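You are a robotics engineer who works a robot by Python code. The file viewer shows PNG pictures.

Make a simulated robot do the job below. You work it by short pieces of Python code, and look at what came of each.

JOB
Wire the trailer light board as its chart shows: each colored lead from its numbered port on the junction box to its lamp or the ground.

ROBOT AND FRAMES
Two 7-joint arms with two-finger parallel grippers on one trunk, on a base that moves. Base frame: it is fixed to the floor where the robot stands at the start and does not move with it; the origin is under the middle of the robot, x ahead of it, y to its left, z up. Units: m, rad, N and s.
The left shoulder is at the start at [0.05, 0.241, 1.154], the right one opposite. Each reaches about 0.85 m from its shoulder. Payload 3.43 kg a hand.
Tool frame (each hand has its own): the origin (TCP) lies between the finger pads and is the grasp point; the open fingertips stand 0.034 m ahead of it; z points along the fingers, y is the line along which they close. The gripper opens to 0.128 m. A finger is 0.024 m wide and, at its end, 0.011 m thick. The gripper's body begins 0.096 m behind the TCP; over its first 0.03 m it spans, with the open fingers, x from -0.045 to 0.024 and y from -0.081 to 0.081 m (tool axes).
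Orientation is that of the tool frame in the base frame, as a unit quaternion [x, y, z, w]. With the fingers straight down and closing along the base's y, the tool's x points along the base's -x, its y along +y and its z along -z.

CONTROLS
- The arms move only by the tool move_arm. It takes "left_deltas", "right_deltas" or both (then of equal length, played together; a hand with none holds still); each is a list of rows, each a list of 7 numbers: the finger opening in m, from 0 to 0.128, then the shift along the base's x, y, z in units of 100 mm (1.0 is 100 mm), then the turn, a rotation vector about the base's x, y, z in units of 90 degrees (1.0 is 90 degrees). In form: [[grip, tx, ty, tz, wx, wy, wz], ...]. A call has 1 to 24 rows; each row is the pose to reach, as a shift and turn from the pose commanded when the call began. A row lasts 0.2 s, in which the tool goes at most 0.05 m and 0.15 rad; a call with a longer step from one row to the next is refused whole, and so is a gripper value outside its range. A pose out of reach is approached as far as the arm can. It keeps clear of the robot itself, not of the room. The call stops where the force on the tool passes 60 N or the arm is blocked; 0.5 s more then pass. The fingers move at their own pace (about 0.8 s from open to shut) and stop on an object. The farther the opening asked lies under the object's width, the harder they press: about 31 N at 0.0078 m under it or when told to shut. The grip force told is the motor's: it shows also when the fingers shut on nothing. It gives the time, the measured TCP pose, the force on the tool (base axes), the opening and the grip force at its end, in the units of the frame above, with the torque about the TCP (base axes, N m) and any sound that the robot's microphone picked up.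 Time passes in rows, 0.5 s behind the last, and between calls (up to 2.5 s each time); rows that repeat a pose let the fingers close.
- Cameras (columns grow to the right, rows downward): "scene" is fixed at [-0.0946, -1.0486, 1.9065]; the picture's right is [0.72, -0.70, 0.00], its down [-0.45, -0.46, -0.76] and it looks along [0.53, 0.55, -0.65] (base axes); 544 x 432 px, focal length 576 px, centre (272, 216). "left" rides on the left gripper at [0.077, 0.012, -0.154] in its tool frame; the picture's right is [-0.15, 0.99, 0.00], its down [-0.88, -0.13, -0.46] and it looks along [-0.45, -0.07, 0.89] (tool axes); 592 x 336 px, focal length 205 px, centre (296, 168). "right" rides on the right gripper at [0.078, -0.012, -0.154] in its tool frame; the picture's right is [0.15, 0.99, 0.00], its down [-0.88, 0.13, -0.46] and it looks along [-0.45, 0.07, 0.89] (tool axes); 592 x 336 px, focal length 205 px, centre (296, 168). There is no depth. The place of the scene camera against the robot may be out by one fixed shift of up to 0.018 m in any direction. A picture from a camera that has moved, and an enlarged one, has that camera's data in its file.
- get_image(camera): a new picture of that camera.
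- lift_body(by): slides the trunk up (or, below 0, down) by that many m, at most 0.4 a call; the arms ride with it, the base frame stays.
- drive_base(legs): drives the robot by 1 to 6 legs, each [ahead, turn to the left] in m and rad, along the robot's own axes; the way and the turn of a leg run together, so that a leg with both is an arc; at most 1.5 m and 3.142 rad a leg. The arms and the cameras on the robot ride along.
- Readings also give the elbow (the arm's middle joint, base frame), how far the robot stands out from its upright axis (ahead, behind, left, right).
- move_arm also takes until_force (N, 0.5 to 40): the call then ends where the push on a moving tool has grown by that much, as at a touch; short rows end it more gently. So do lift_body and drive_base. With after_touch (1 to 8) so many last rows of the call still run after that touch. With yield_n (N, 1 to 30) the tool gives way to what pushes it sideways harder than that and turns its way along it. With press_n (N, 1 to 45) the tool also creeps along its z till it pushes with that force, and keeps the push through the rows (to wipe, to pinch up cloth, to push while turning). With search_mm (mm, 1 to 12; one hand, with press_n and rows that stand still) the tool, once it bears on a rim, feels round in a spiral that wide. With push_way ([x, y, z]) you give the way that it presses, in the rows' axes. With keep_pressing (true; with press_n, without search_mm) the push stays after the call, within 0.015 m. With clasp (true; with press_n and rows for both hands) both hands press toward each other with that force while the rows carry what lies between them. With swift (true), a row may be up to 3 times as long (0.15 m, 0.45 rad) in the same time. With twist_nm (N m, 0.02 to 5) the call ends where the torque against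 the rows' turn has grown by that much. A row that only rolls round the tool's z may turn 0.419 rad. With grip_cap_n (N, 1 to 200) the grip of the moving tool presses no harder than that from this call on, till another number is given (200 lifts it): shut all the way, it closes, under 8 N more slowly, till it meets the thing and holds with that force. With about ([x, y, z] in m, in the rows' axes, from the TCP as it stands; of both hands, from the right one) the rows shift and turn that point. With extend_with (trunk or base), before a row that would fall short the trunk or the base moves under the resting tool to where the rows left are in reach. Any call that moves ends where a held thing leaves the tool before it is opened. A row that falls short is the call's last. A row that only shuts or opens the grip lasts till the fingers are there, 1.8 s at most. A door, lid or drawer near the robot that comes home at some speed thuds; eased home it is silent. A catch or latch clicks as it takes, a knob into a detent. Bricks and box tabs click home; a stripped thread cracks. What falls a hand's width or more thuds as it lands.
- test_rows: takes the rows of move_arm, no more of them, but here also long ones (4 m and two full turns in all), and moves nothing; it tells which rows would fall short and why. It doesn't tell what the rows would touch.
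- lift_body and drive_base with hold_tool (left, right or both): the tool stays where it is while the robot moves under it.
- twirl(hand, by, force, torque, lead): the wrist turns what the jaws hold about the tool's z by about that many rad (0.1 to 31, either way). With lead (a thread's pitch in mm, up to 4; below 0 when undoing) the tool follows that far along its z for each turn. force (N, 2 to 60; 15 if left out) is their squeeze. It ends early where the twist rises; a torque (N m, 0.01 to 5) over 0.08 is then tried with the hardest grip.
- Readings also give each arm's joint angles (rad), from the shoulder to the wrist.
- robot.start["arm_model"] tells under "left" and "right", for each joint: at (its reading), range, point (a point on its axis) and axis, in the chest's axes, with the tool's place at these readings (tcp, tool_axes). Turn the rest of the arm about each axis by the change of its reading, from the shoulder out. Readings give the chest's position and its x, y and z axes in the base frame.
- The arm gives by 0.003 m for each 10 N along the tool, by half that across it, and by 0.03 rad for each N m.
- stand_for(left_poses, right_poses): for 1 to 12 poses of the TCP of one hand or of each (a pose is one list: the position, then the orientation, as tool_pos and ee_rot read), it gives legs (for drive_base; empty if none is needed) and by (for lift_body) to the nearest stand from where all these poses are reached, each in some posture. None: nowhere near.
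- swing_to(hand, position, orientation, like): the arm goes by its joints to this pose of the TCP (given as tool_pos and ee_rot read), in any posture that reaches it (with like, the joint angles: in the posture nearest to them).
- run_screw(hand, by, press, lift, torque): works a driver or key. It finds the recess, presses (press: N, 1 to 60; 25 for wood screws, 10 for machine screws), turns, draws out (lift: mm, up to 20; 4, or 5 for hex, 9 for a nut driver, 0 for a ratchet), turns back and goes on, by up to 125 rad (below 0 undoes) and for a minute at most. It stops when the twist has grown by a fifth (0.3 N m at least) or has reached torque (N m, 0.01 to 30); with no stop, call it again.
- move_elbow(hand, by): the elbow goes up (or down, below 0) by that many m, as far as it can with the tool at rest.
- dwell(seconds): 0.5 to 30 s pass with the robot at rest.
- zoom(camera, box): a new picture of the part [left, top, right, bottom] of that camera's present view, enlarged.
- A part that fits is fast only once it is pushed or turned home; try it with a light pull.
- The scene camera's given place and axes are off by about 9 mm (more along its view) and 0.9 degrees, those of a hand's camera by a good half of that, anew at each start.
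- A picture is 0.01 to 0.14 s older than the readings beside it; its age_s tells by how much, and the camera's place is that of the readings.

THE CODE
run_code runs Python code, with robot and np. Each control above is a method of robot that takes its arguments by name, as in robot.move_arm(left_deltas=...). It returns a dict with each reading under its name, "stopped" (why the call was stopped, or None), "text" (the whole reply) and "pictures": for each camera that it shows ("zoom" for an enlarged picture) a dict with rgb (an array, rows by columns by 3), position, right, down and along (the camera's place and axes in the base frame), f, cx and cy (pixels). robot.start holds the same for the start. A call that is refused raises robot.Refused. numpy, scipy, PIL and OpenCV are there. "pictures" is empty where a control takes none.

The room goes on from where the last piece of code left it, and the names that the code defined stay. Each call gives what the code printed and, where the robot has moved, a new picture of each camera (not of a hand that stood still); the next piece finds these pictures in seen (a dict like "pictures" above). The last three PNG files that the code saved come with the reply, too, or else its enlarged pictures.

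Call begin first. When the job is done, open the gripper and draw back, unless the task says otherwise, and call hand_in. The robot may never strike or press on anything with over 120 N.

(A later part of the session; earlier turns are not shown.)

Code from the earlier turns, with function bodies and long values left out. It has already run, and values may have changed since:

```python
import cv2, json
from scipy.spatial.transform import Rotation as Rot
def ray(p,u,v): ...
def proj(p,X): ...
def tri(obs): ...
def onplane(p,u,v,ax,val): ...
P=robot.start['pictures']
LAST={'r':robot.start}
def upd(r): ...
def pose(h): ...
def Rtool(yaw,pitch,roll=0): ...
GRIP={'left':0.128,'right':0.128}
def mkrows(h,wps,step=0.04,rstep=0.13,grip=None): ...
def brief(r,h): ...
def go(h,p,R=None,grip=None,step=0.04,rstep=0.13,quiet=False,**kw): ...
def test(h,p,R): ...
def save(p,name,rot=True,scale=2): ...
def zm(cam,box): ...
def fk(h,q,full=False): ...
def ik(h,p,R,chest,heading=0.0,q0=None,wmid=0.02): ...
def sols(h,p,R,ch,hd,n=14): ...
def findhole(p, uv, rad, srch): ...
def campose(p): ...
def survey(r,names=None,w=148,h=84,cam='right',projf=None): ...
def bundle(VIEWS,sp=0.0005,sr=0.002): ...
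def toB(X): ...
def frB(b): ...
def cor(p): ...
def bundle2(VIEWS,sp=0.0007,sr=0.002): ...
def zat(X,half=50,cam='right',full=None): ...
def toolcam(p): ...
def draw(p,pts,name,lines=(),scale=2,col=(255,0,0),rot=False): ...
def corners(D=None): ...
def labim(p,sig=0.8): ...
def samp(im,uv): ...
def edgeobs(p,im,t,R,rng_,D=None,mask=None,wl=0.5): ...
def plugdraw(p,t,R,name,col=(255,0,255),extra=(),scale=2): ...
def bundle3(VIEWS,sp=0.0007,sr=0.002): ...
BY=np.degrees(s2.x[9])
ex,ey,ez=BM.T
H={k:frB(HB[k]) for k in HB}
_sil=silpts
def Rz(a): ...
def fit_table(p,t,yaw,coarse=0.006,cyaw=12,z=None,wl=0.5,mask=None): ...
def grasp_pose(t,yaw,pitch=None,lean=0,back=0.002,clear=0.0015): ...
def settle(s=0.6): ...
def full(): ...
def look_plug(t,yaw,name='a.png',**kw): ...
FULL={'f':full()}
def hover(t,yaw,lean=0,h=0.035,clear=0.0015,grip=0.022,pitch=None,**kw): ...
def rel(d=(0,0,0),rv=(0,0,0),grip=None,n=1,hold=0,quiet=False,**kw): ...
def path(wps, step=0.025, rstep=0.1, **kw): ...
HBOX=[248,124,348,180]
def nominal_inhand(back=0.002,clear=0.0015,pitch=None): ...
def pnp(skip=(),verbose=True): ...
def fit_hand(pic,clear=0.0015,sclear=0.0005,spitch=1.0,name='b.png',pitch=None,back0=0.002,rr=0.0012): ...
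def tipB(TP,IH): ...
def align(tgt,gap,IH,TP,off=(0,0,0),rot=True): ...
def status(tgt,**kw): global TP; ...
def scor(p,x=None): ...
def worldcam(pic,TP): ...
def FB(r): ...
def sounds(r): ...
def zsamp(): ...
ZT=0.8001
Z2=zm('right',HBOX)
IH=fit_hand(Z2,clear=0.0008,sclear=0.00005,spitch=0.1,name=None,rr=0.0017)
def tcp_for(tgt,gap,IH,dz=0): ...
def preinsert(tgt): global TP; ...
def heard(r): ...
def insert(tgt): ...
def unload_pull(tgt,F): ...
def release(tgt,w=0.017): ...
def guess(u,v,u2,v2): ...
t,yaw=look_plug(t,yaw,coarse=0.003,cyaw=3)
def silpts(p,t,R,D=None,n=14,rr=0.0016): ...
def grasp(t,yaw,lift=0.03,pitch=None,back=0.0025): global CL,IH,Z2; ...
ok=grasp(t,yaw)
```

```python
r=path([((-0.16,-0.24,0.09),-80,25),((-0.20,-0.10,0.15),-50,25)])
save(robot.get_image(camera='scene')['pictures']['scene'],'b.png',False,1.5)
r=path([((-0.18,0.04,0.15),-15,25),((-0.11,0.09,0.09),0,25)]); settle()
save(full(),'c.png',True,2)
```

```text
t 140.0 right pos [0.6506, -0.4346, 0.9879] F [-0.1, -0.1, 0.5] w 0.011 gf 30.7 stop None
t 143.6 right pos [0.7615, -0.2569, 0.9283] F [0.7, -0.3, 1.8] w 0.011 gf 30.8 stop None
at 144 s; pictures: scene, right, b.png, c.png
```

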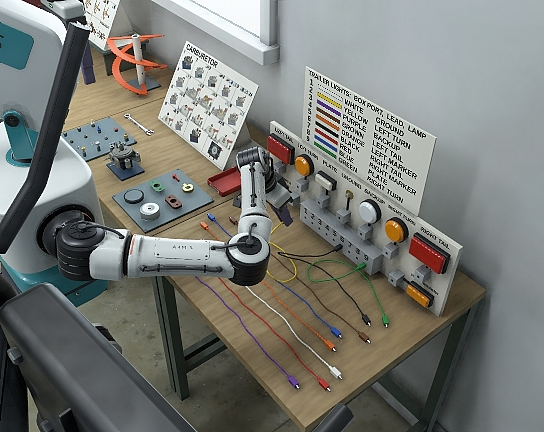

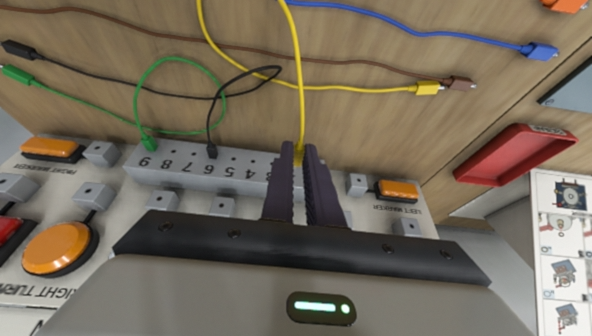

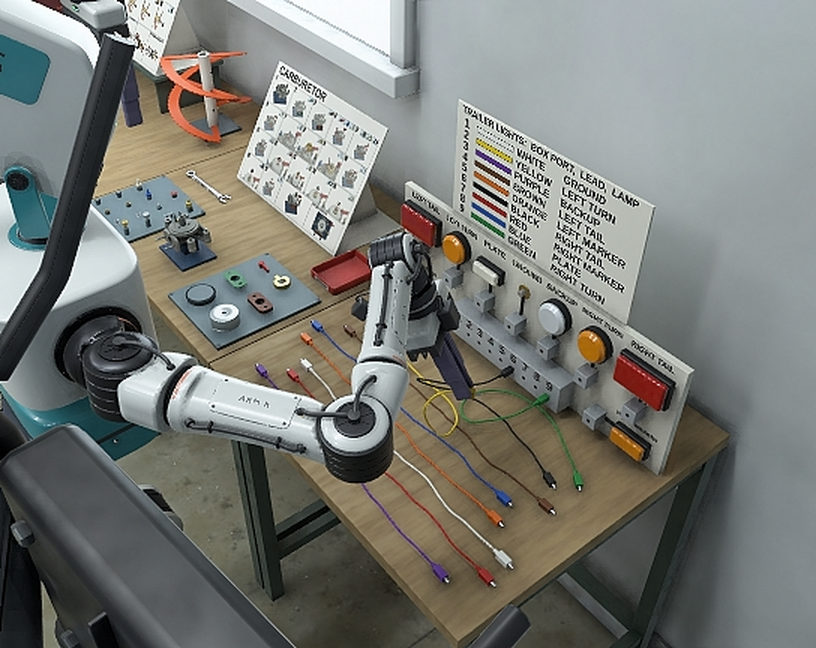

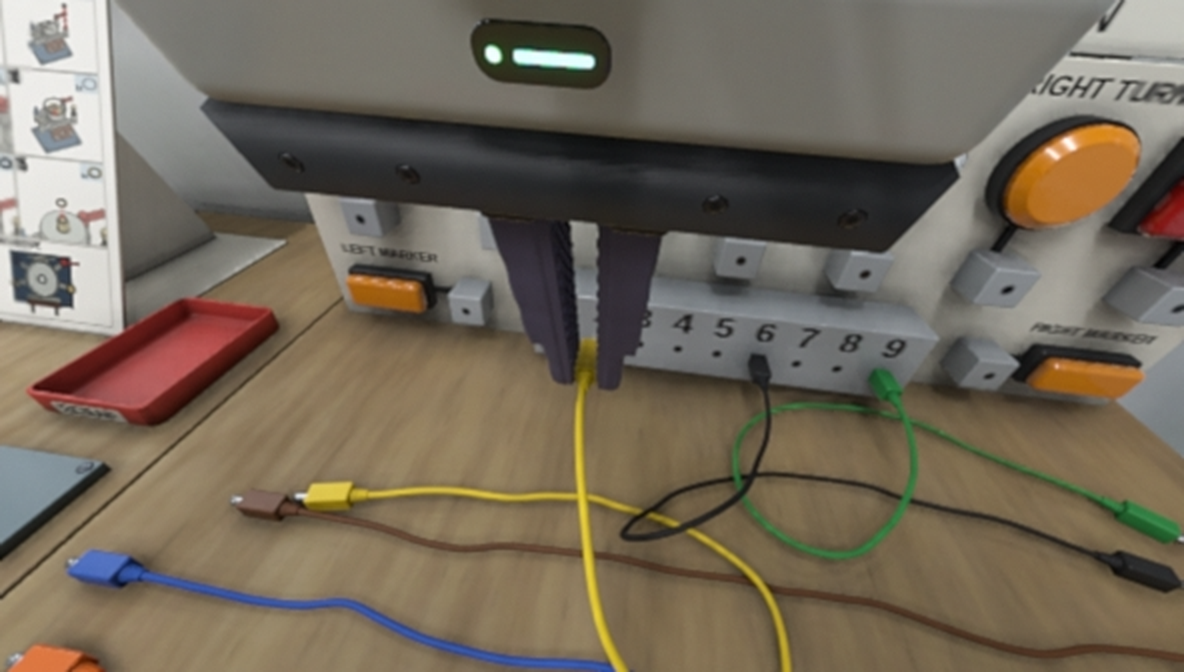

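```python
def plug_in(tgt,pitch=None):
    global IH
    e=preinsert(tgt)
    pic=zm('right',HBOX); ih=fit_hand(pic,clear=CL,sclear=0.00005,spitch=0.1,name='b.png',rr=0.0017,pitch=pitch,back0=0.003)
    if np.linalg.norm(ih[0]-IH[0])>0.0008: print('in-hand pose differs; stop'); return False
    if np.abs(e[1:]).max()>1.5: print('off; stop'); return False
    snap,F=insert(tgt)
    if not snap: return False
    e=unload_pull(tgt,F)
    if e[0]>9: release(tgt); save(FULL['f'],'c.png',True,2); return True
    return False
print(plug_in('p2'))
```

```text
pnp ['p7', 'p8', 'RM', 'p4', 'p5', 'LM'] d [ 0.2314  0.5641 -0.2011  0.0178 -0.5216  1.4584] sd [0.0833 0.0391 0.1394] maxres 0.4345142356632775
tip-hole mm [-24.85  -0.59   3.07] rot deg [-0.15  0.17  0.27]
t 147.2 right pos [0.8247, -0.2639, 0.8697] F [0.2, -0.5, -0.3] w 0.011 gf 31.0 stop None
pnp ['p8', 'RM', 'p4', 'p5', 'p7', 'LM'] d [-0.2953 -0.1379 -0.2619 -0.1396 -0.3801  1.2503] sd [0.0743 0.0333 0.104 ] maxres 0.5227291265760131
tip-hole mm [-6.15  0.03  0.68] rot deg [-0.03 -0.29 -0.19]
inhand back 4.3 clear 0.8 dpitch -0.0 res [-1.1 -0.9 -1.3 -1.1 -1.1 -1.1 -1.3 -1.7 -1.5 -1.1 -0.7]
t 148.6 right pos [0.8304, -0.2646, 0.8691] F [0.0, 0.2, -0.5] w 0.011 gf 31.0 stop None
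(0.0, (0.3, -0.3, -0.2))
(1.5, (0.1, -0.2, -0.3))
(3.0, (-1.2, -0.2, -1.6))
(4.5, (-3.1, -0.3, -0.5))
(6.0, (-4.5, -0.5, -0.3))
(7.5, (-5.4, -1.2, -0.4))
(9.0, (-7.3, -0.6, -0.2))
(10.5, (-9.5, 0.3, 0.5))
(12.0, (-11.0, -0.8, 0.8))
(13.5, (-8.0, 0.6, 0.1), 'heard: snap')
(15.0, (-9.5, -0.1, 0.5))
(16.5, (-14.1, -0.4, 1.4))
snap True
[-0.8  0.7 -1.2] []
[ 3.9  2.  -1.4] []
pnp ['p4', 'p5', 'p7', 'p8', 'p3', 'LM'] d [-0.6828  0.4072  0.0729 -1.8327  0.199   0.2167] sd [0.0686 0.0424 0.0773] maxres 0.5715673947884192
tip-hole mm [11.13  0.12 -0.92] rot deg [ 0.41 -0.24  0.46]
open [ 0.6  0.7 -0.4] 0.0169 []
t 165.3 right pos [0.7966, -0.2627, 0.9471] F [0.3, -0.5, -0.8] w 0.0169 gf 0.0 stop None
[]
True
at 165 s; pictures: scene, right, b.png, a.png, c.png
```

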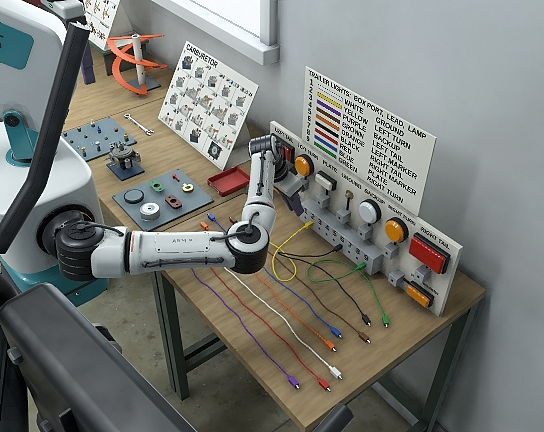

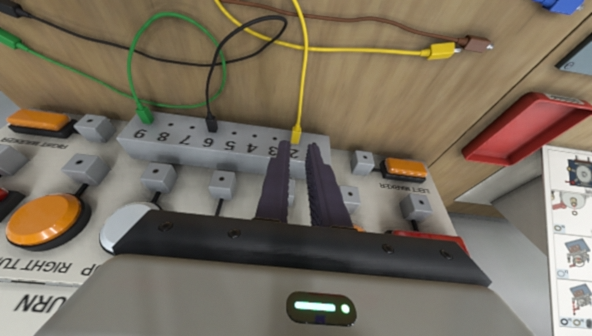

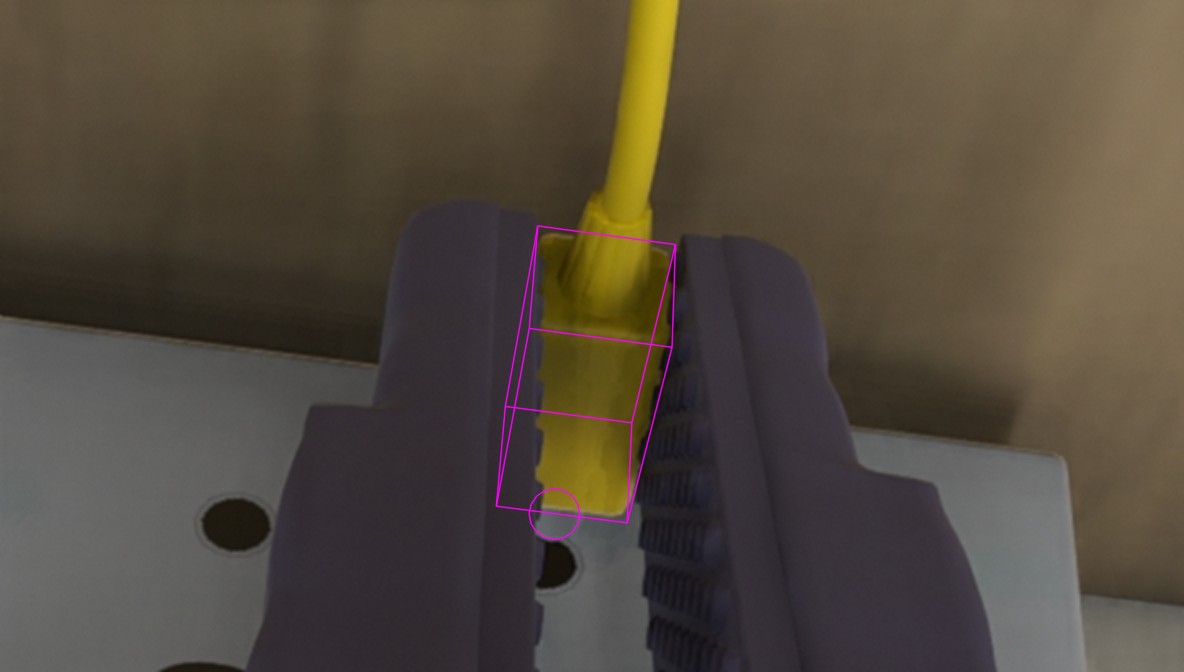

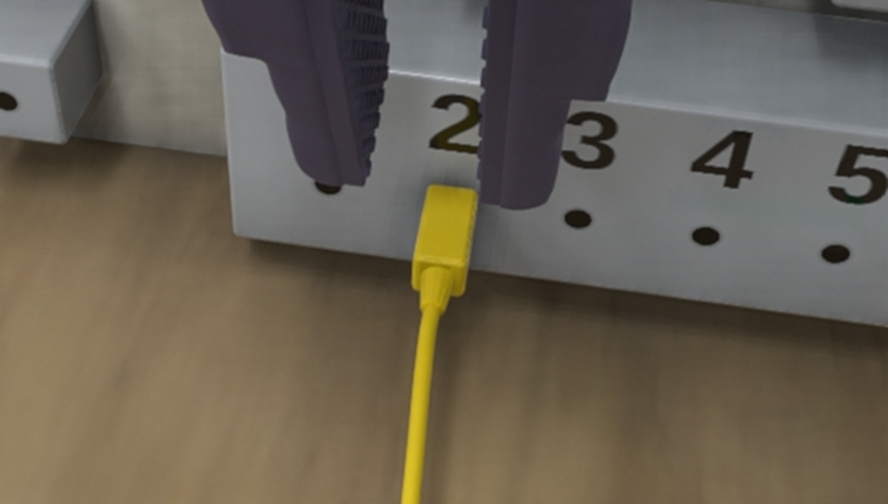

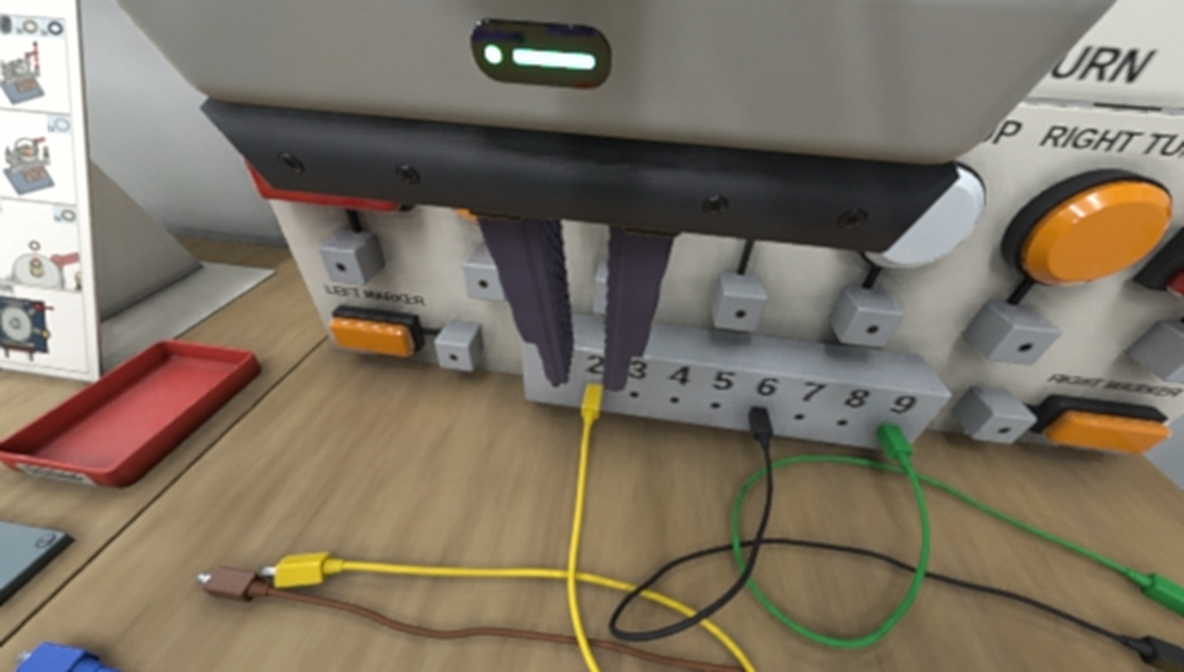

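```python
GRIP['right']=0.022
r=path([((-0.15,0.0,0.17),0,15)],step=0.04,rstep=0.13); settle(); FULL['f']=full(); save(FULL['f'],'c.png',True,2)
r=path([((-0.16,-0.20,0.15),-70,25),((-0.15,-0.265,0.09),-90,25)],step=0.04,rstep=0.13); settle(); FULL['f']=full()
t,yaw=look_plug(frB([-0.150,-0.282,-0.03]),BY-90,coarse=0.01)
hover(t,yaw)
t,yaw=look_plug(t,yaw,coarse=0.003,cyaw=3)
```

```text
t 166.5 right pos [0.7116, -0.3406, 1.0089] F [0.4, -0.1, 0.8] w 0.0218 gf 0.0 stop None
t 170.7 right pos [0.6824, -0.6059, 0.9269] F [0.1, -0.4, 0.2] w 0.0218 gf 0.1 stop None
plug [-151.5052 -282.2027  -31.7623] yawB -88.9 err 0.25
t 172.0 right pos [0.6813, -0.5959, 0.8705] F [-0.5, -0.2, -0.3] w 0.0218 gf 0.1 stop None
plug [-151.8074 -281.0796  -31.7623] yawB -88.9 err 0.33
at 173 s; pictures: scene, right, c.png, a.png
```

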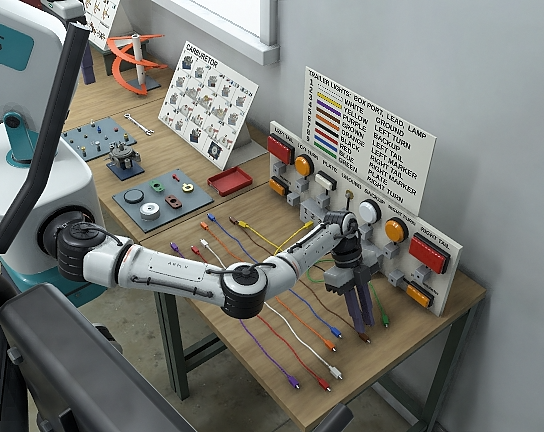

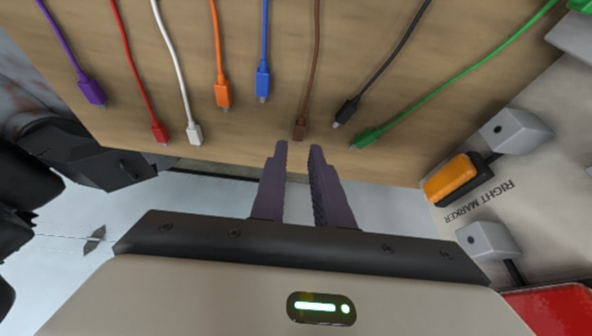

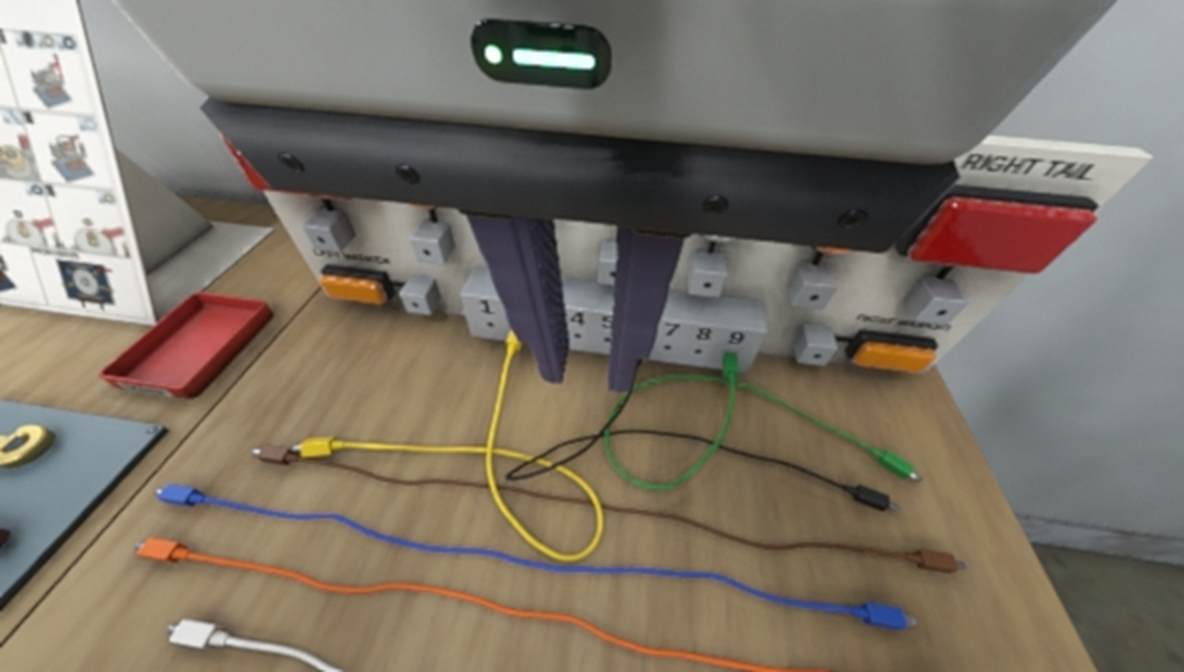

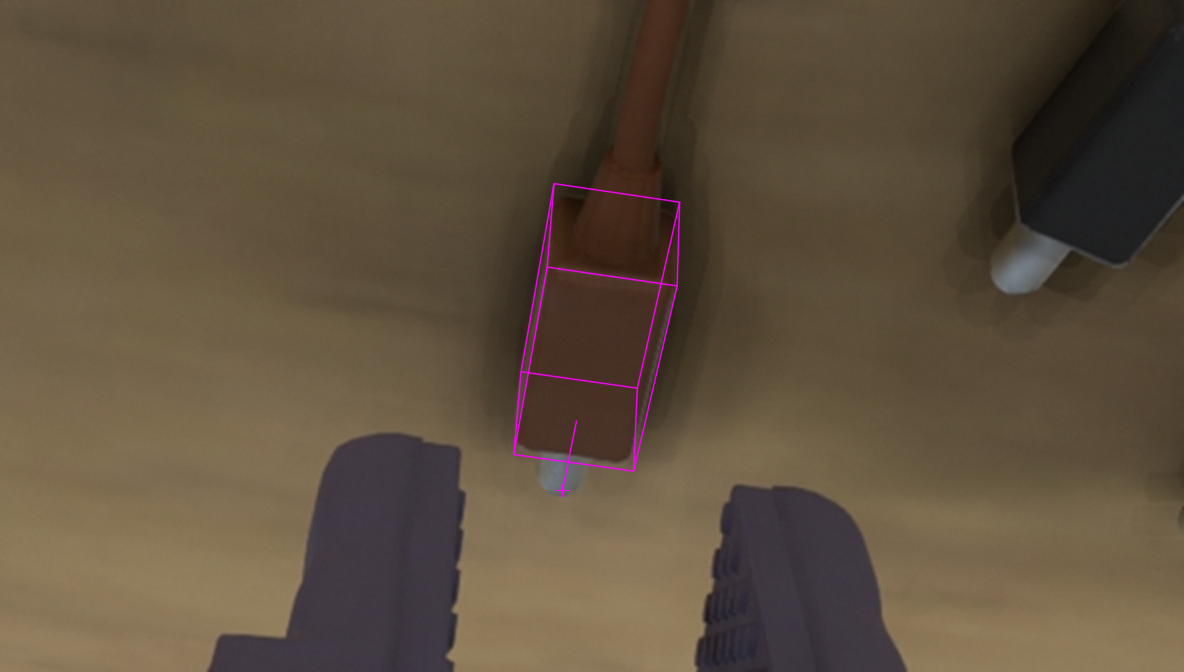

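```python
def shift(a,b):
    A_=np.asarray(a['rgb']).astype(np.float32)[95:275,262:330]; B_=np.asarray(b['rgb']).astype(np.float32)
    res=cv2.matchTemplate(B_[75:295,252:340],A_,cv2.TM_SQDIFF); j,i=np.unravel_index(res.argmin(),res.shape)
    j=int(np.clip(j,1,res.shape[0]-2)); y0,y1,y2=res[j-1:j+2,i]; return j-20+0.5*(y0-y2)/(y0-2*y1+y2)
def grasp(t,yaw,lift=0.03,pitch=None,back=0.002):
    global IH,Z2,CL
    p_,R_=grasp_pose(t,yaw,clear=0.003,back=back,pitch=pitch)
    r=go('right',p_,R_,step=0.008,until_force=4,quiet=True); r=settle(0.5); p0,_=grasp_pose(t,yaw,clear=0.0,pitch=pitch)
    if r['stopped'] or FB(r)[2]>2.5: print('early contact',FB(r),(np.array(zsamp())-p0[2])*1000); return False
    F=FB(r)
    for i in range(9):
        if F[2]>1.2: break
        r=rel([0,0,-0.0008],hold=3,quiet=True); F=FB(r)
    zs=(np.array(zsamp())-p0[2])*1000; print('touch',i,F,zs)
    if zs.mean()>2.0: print('touch too high'); return False
    Za=zm('right',HBOX)
    r=rel([0,0,F[2]/1800+0.0009],hold=3,quiet=True)
    Zo=zm('right',HBOX); sh=-shift(Za,Zo); CL=float(np.clip(sh/Za['f']*0.208/0.73,0,0.002)); print('shift',round(sh,1),'clear',round(CL*1000,2),FB(r))
    r=rel(grip=0.0,hold=2,quiet=True); 
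    r=rel([0,0,lift],n=3,hold=3)
    Z2=zm('right',HBOX)
    IH=fit_hand(Z2,clear=CL,sclear=0.00005,spitch=0.1,name='b.png',rr=0.0017,pitch=pitch,back0=back+0.001)
    return 0.0095<r['right_grip_width']<0.0125
ok=grasp(t,yaw); print(ok)
if ok:
    r=path([((-0.19,-0.22,0.08),-80,25),((-0.22,-0.12,0.13),-45,25),((-0.18,-0.01,0.14),-10,25),((-0.11,0.03,0.09),0,25)]); settle()
    save(full(),'c.png',True,2)
```

```text
touch 8 [-0.3 -0.5  2.7] [-0.9859 -1.7394]
shift 3.1 clear 0.72 [0.1 0.4 0. ]
t 186.0 right pos [0.6809, -0.5931, 0.8661] F [0.4, 0.7, 0.2] w 0.0111 gf 30.7 stop None
inhand back 3.3 clear 0.7 dpitch 0.0 res [1.1 0.9 1.3 1.3 1.3 2.1 1.1 1.3 1.5 0.9 1.7]
True
t 192.1 right pos [0.7559, -0.3164, 0.9263] F [0.1, 0.6, 0.2] w 0.0111 gf 30.6 stop None
at 193 s; pictures: scene, right, b.png, c.png
```

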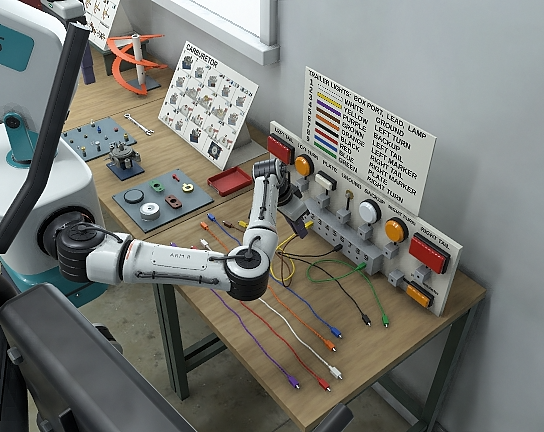

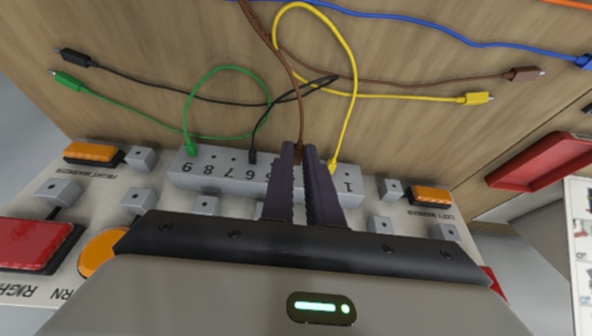

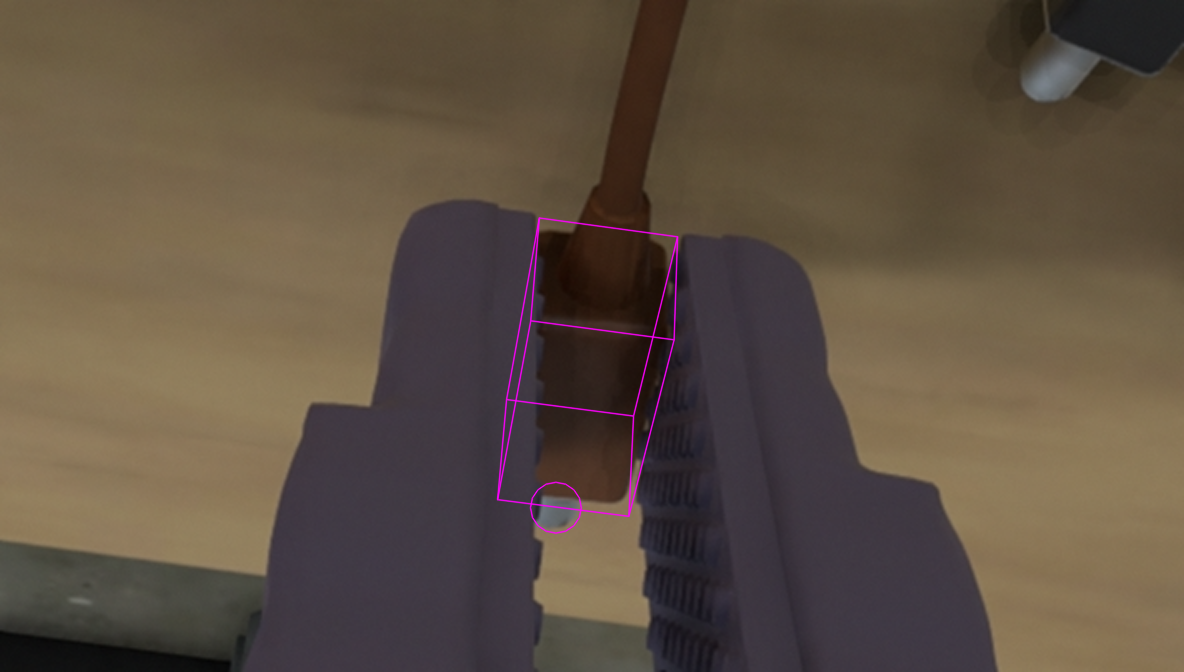

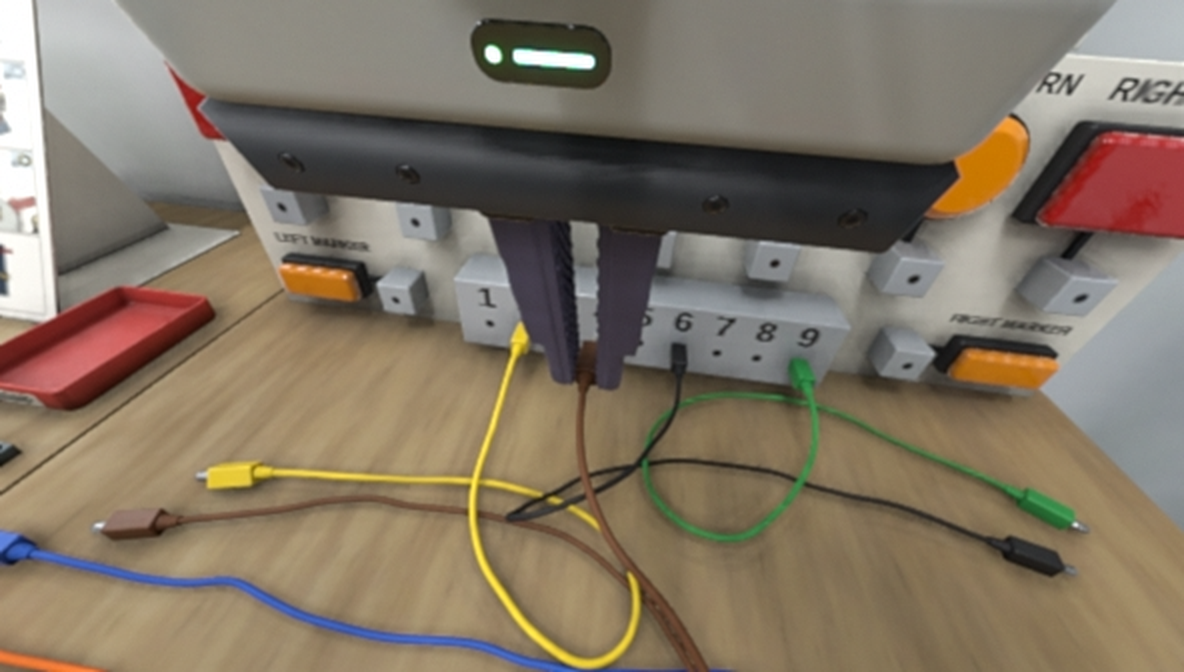

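```python
print(plug_in('p4'))
```

```text
pnp ['p7', 'p8', 'RM', 'p1', 'LM'] d [ 0.5012  0.2695  0.0199 -2.8906 -0.0605  0.6647] sd [0.0708 0.0554 0.1332] maxres 0.4889109615400025
tip-hole mm [-25.01   0.05   4.29] rot deg [ 0.13 -0.3  -0.03]
t 195.8 right pos [0.8213, -0.3234, 0.8682] F [0.5, 0.5, 0.2] w 0.0111 gf 31.5 stop None
pnp ['p8', 'RM', 'p7', 'p1', 'LM'] d [-0.2515  0.4106  0.4349 -0.6008  0.0206  1.5866] sd [0.0613 0.0459 0.0975] maxres 0.45846166674249483
tip-hole mm [-5.99  0.49 -0.18] rot deg [-0.24  0.16  0.03]
inhand back 3.2 clear 0.7 dpitch 0.1 res [1.3 1.7 1.7 1.5 1.9 2.3 1.9 1.7 1.7 1.3 1.9]
t 197.2 right pos [0.8241, -0.3253, 0.8692] F [-0.1, 0.7, 0.3] w 0.0111 gf 30.8 stop None
(0.0, (-0.5, 1.3, 0.6))
(1.5, (-1.5, 2.5, 0.5))
(3.0, (-2.5, 1.0, 0.4))
(4.5, (-4.9, 0.4, 0.7))
(6.0, (-5.8, 0.8, 0.9))
(7.5, (-7.6, 1.3, 1.2))
(9.0, (-9.8, 0.5, 1.3))
(10.5, (-8.6, 0.1, 0.9))
(12.0, (-8.3, 0.3, 0.8), 'heard: snap')
(13.5, (-11.1, -0.2, 2.0))
(15.0, (-12.7, -0.4, 0.9))
snap True
[-2.  -0.2 -2.1] []
[ 1.6 -1.6 -3.1] []
[ 5.1 -1.4 -3.4] []
pnp ['p8', 'RM', 'p5', 'p7', 'p1', 'LM'] d [ 0.4914  0.4095 -0.5796 -0.9792 -0.0377  0.5837] sd [0.0586 0.033  0.0692] maxres 0.5248081935839074
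tip-hole mm [9.9  0.4  0.54] rot deg [ 0.12 -0.3  -0.06]
open [ 0.7 -0.7 -0.9] 0.017 []
t 214.1 right pos [0.7919, -0.3197, 0.9502] F [-0.3, 0.5, -0.2] w 0.017 gf 0.0 stop None
[]
True
at 214 s; pictures: scene, right, b.png, a.png, c.png
```

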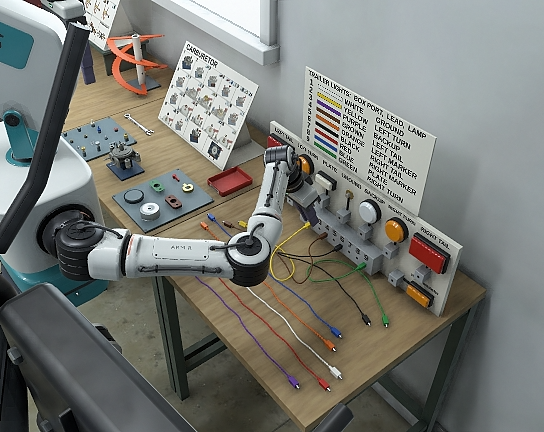

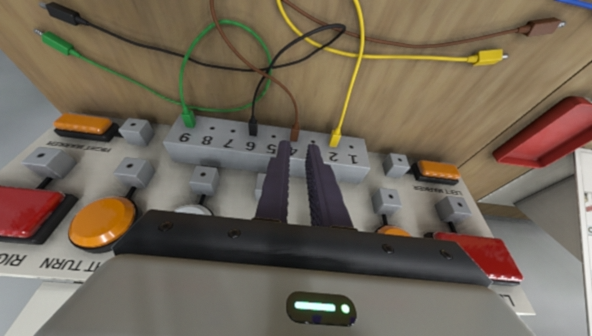

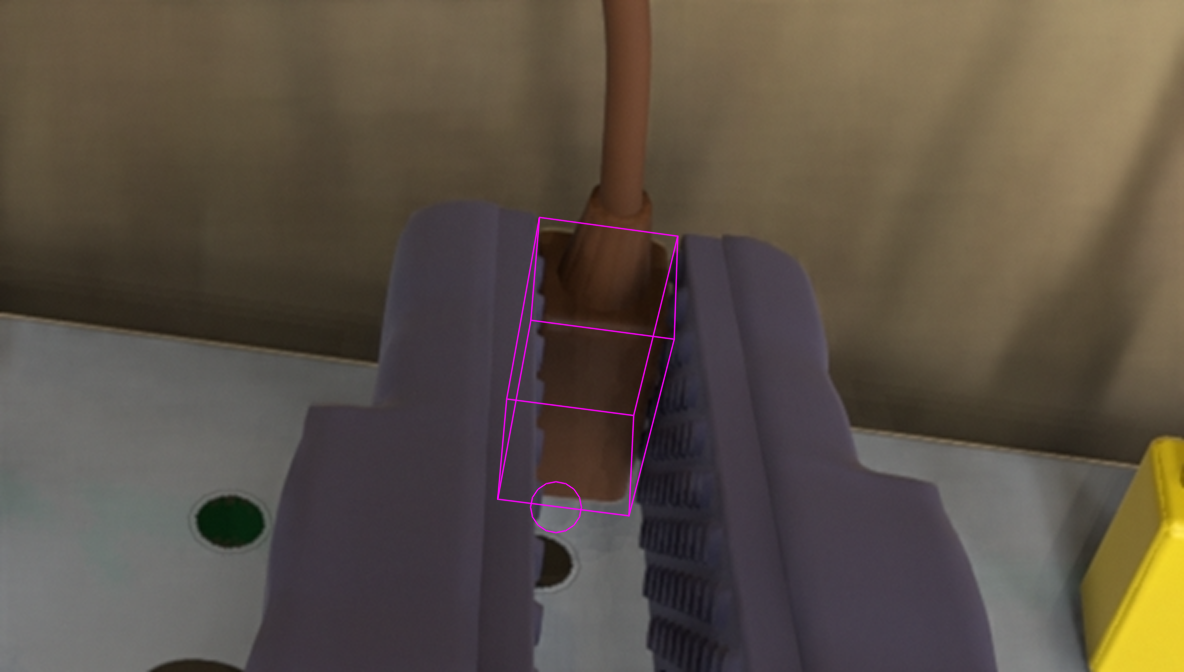

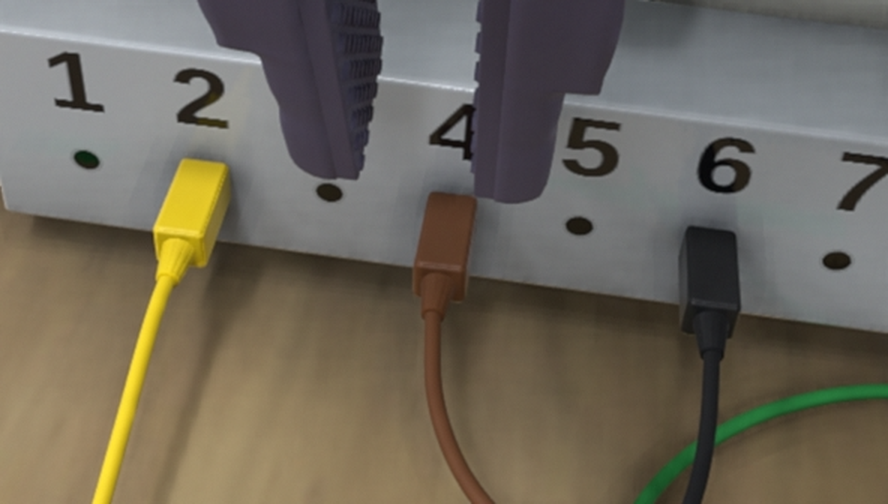

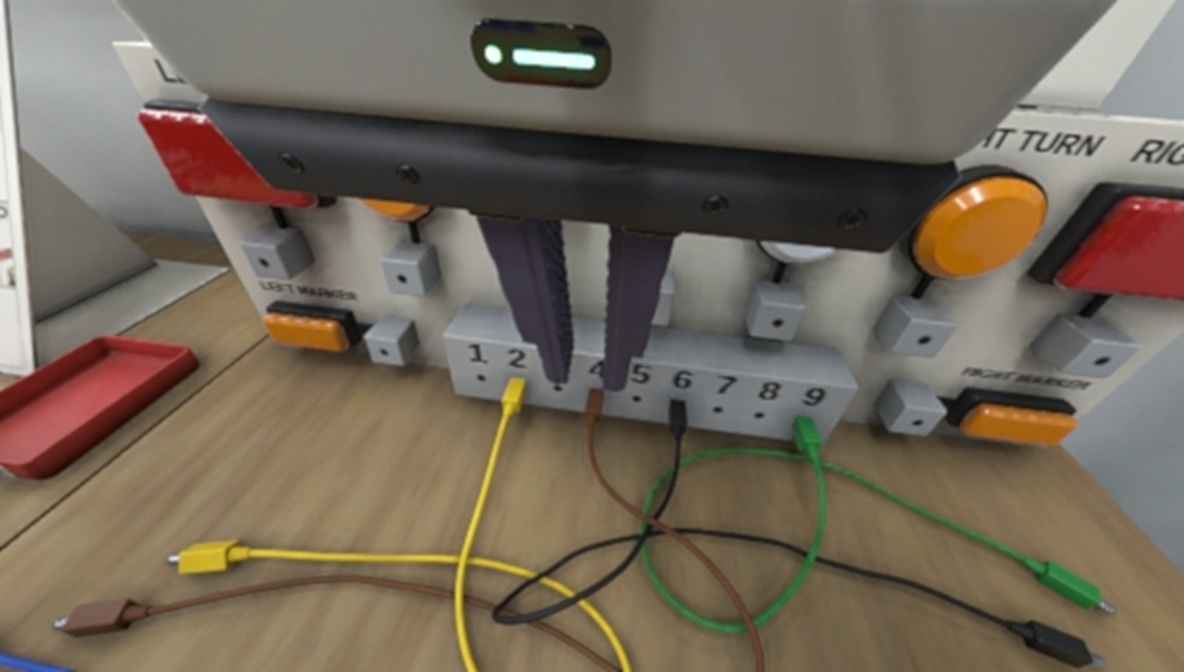

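```python
from matplotlib.path import Path as MPath
```

```text
Traceback (most recent call last):
  File "code50", line 2, in <module>
    from matplotlib.path import Path as MPath
ModuleNotFoundError: No module named 'matplotlib'
at 214 s; pictures: none, as the robot has not moved
```

```python
BODY=np.array([(25,340),(105,252),(146,204),(245,212),(272,136),(326,140),(362,222),(460,234),(497,285),(553,340)],np.float32)
def survey(r,names=None,w=148,h=84,cam='right',projf=None):
    full_=robot.get_image(camera=cam)['pictures'][cam]
    todo={k:projf(full_,H[k]) for k in (names or H) if (H[k]-full_['position'])@full_['along']>0.03}
    todo={k:v for k,v in todo.items() if 8<v[0]<584 and 8<v[1]<328 and cv2.pointPolygonTest(BODY,(float(v[0]),float(v[1])),False)<0}
    obs={}
    while todo:
        k0=min(todo,key=lambda k:todo[k][0]); u0=todo[k0][0]-14
        near=[k for k in todo if todo[k][0]<u0+w-10 and abs(todo[k][1]-todo[k0][1])<h-30]
        vs=[todo[k][1] for k in near]; vc=(max(vs)+min(vs))/2
        x0=int(np.clip(u0,0,592-w)); y0=int(np.clip(vc-h/2,0,336-h))
        p=zm(cam,[x0,y0,x0+w,y0+h])
        for k in list(todo):
            uv=projf(p,H[k])
            if k==k0 or (25<uv[0]<567 and 25<uv[1]<311):
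                del todo[k]
                a=np.linspace(0,2*np.pi,16,endpoint=False); el=projf(p,H[k]+0.0027*(np.outer(np.cos(a),ey)+np.outer(np.sin(a),ez)))
                area=cv2.contourArea(el.astype(np.float32)); rad=np.sqrt(area/np.pi)*1.05
                f=findhole(p,uv,rad,rad*2.0)
                if f and 0.7<f[2]/area<1.45: obs[k]=((f[0]-p['cx'])/p['f'],(f[1]-p['cy'])/p['f'],f[2]/area)
    return dict(cam=campose(full_),obs=obs,tool=(np.array(r[cam+'_tool_pos']),Rot.from_quat(r[cam+'_ee_rot'])),q=r[cam+'_joint angles'])
TP=pnp()
def unload_pull(tgt,F):
    r=rel(ex*F[0]/2500,n=2,hold=3,quiet=True); F=FB(r); print(F,heard(r))
    for i in range(5):
        if F[0]>1.8: break
        r=rel(-ex*min(0.0013,(3.0-F[0])/3200),hold=3,quiet=True); F=FB(r); print(F,heard(r))
    e=status(tgt); return e
import inspect
def grasp(t,yaw,lift=0.03,pitch=None,back=0.002):
    global IH,Z2,CL
    p_,R_=grasp_pose(t,yaw,clear=0.0025,back=back,pitch=pitch)
    r=go('right',p_,R_,step=0.008,until_force=4,quiet=True); r=settle(0.5); p0,_=grasp_pose(t,yaw,clear=0.0,pitch=pitch)
    if r['stopped'] or FB(r)[2]>3.5: print('early contact',FB(r),(np.array(zsamp())-p0[2])*1000); return False
    F=FB(r)
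    for i in range(12):
        if F[2]>1.2: break
        r=rel([0,0,-0.0008],hold=3,quiet=True); F=FB(r)
    zs=(np.array(zsamp())-p0[2])*1000; print('touch',i,F,zs)
    if zs.mean()>2.0 or F[2]<1.2: print('touch too high or none'); return False
    Za=zm('right',HBOX)
    r=rel([0,0,F[2]/1800+0.0009],hold=3,quiet=True)
    Zo=zm('right',HBOX); sh=-shift(Za,Zo); CL=float(np.clip(sh/Za['f']*0.208/0.73,0,0.002)); print('shift',round(sh,1),'clear',round(CL*1000,2),FB(r))
    r=rel(grip=0.0,hold=2,quiet=True); 
    r=rel([0,0,lift],n=3,hold=3)
    Z2=zm('right',HBOX)
    IH=fit_hand(Z2,clear=CL,sclear=0.00005,spitch=0.1,name='b.png',rr=0.0017,pitch=pitch,back0=back+0.001)
    return 0.0095<r['right_grip_width']<0.0125
GRIP['right']=0.022
r=path([((-0.18,-0.05,0.17),-10,15)],step=0.04,rstep=0.13); settle(); FULL['f']=full(); save(FULL['f'],'c.png',True,2)
r=path([((-0.19,-0.16,0.15),-70,25),((-0.19,-0.20,0.09),-90,25)],step=0.04,rstep=0.13); settle(); FULL['f']=full()
t,yaw=look_plug(frB([-0.191,-0.220,-0.03]),BY-90,coarse=0.012)
hover(t,yaw)
t,yaw=look_plug(t,yaw,coarse=0.003,cyaw=3)
```

```text
pnp ['RM', 'RTURN', 'p7', 'p8', 'BACKUP', 'p1', 'LM', 'LTURN', 'LTAIL'] d [-0.3681  0.3558  0.3561 -1.4155  0.8607  0.3337] sd [0.0593 0.0675 0.0678] maxres 0.37651945276995225
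t 215.4 right pos [0.6743, -0.3885, 1.008] F [-0.4, -1.2, 0.7] w 0.0219 gf 0.0 stop None
t 219.7 right pos [0.6511, -0.5361, 0.9289] F [-1.3, -0.1, 0.2] w 0.0219 gf 0.1 stop None
plug [-195.1294 -231.2136  -31.7623] yawB -89.8 err 0.03
t 221.2 right pos [0.6434, -0.5396, 0.8711] F [0.3, 0.3, -0.2] w 0.0219 gf 0.0 stop None
plug [-194.2013 -230.007   -31.7623] yawB -90.0 err 0.04
at 222 s; pictures: scene, right, c.png, a.png
```

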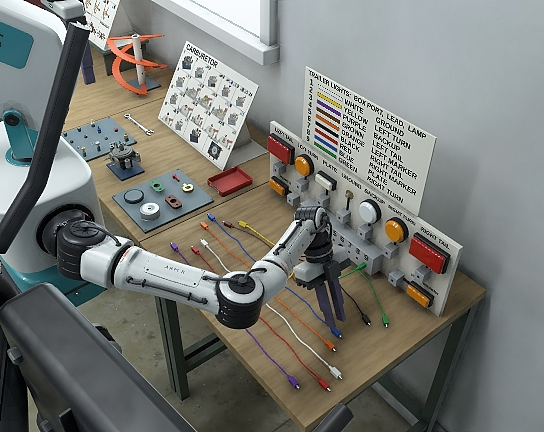

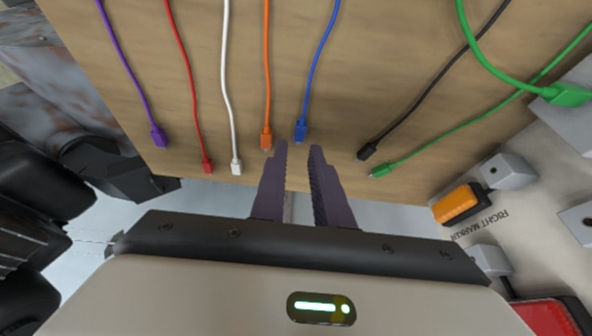

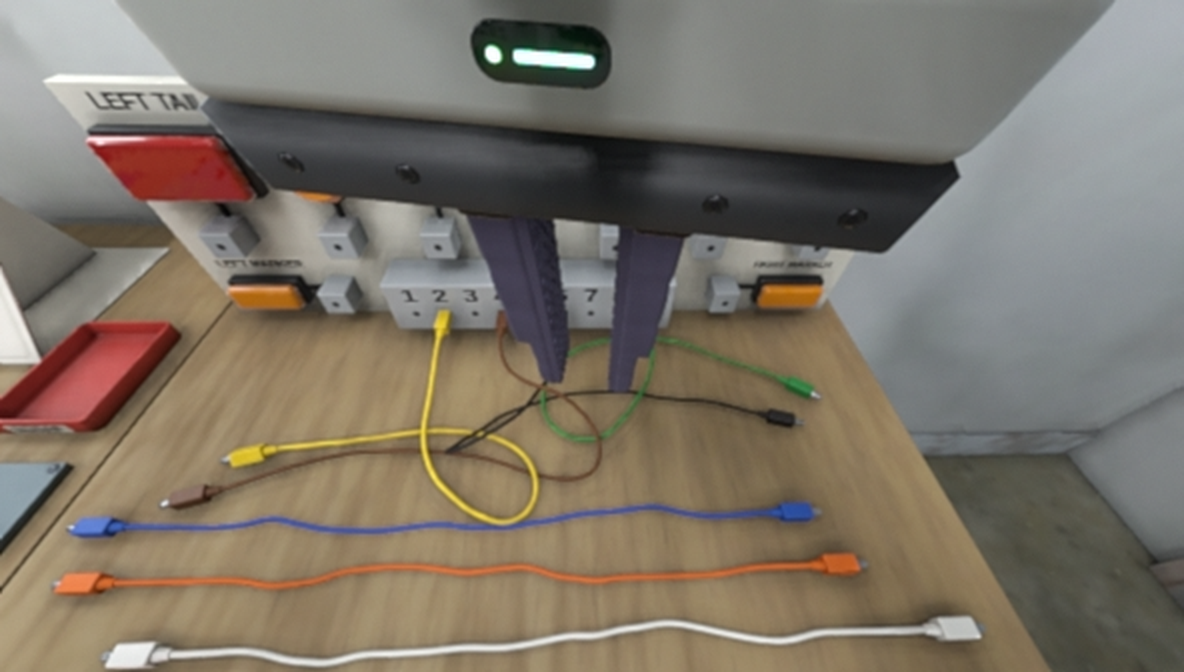

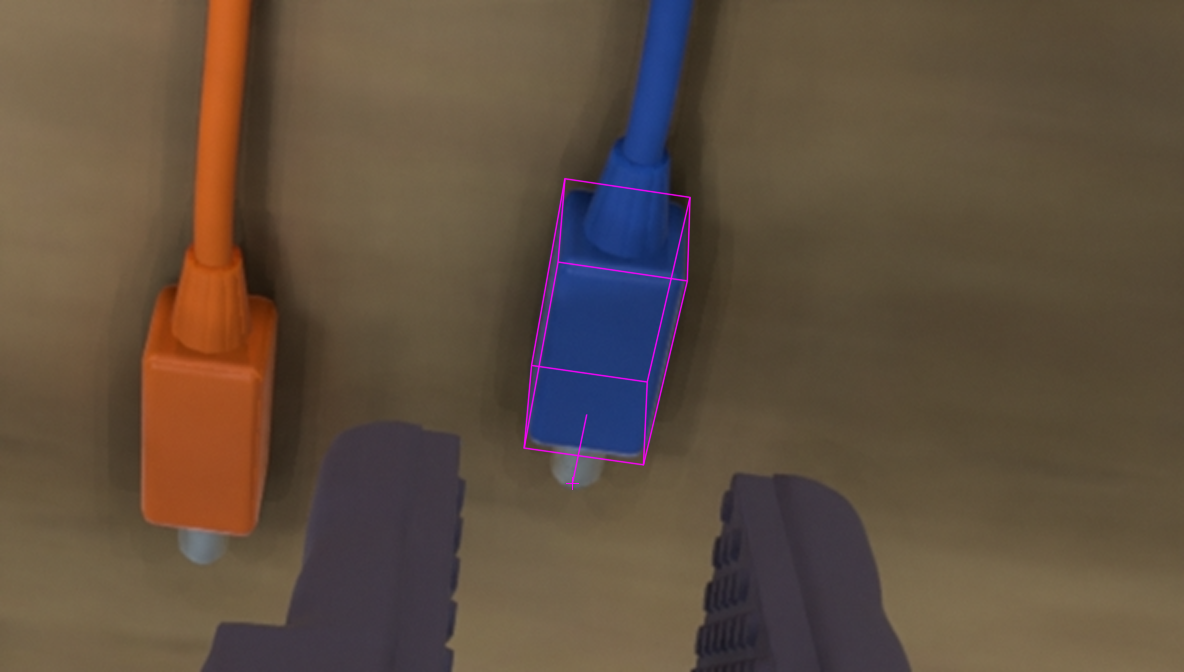

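```python
ok=grasp(t,yaw); print(ok)
if ok:
    r=path([((-0.19,-0.16,0.09),-70,25),((-0.15,-0.10,0.11),-25,25),((-0.09,-0.09,0.085),0,25)]); settle()
    save(full(),'c.png',True,2)
```

```text
touch 5 [ 0.2 -0.2  2.8] [-0.5859 -1.3718]
shift 3.1 clear 0.73 [-0.  -0.2 -0.1]
t 231.8 right pos [0.6444, -0.5391, 0.8659] F [-0.6, 0.3, 0.7] w 0.0108 gf 31.1 stop None
inhand back 3.1 clear 0.7 dpitch 0.0 res [0.5 0.3 0.3 0.1 0.3 0.5 0.3 0.1 0.1 0.1 0.9]
True
t 236.6 right pos [0.7625, -0.4378, 0.9245] F [-0.1, -0.4, -0.3] w 0.0108 gf 30.9 stop None
at 237 s; pictures: scene, right, b.png, c.png
```

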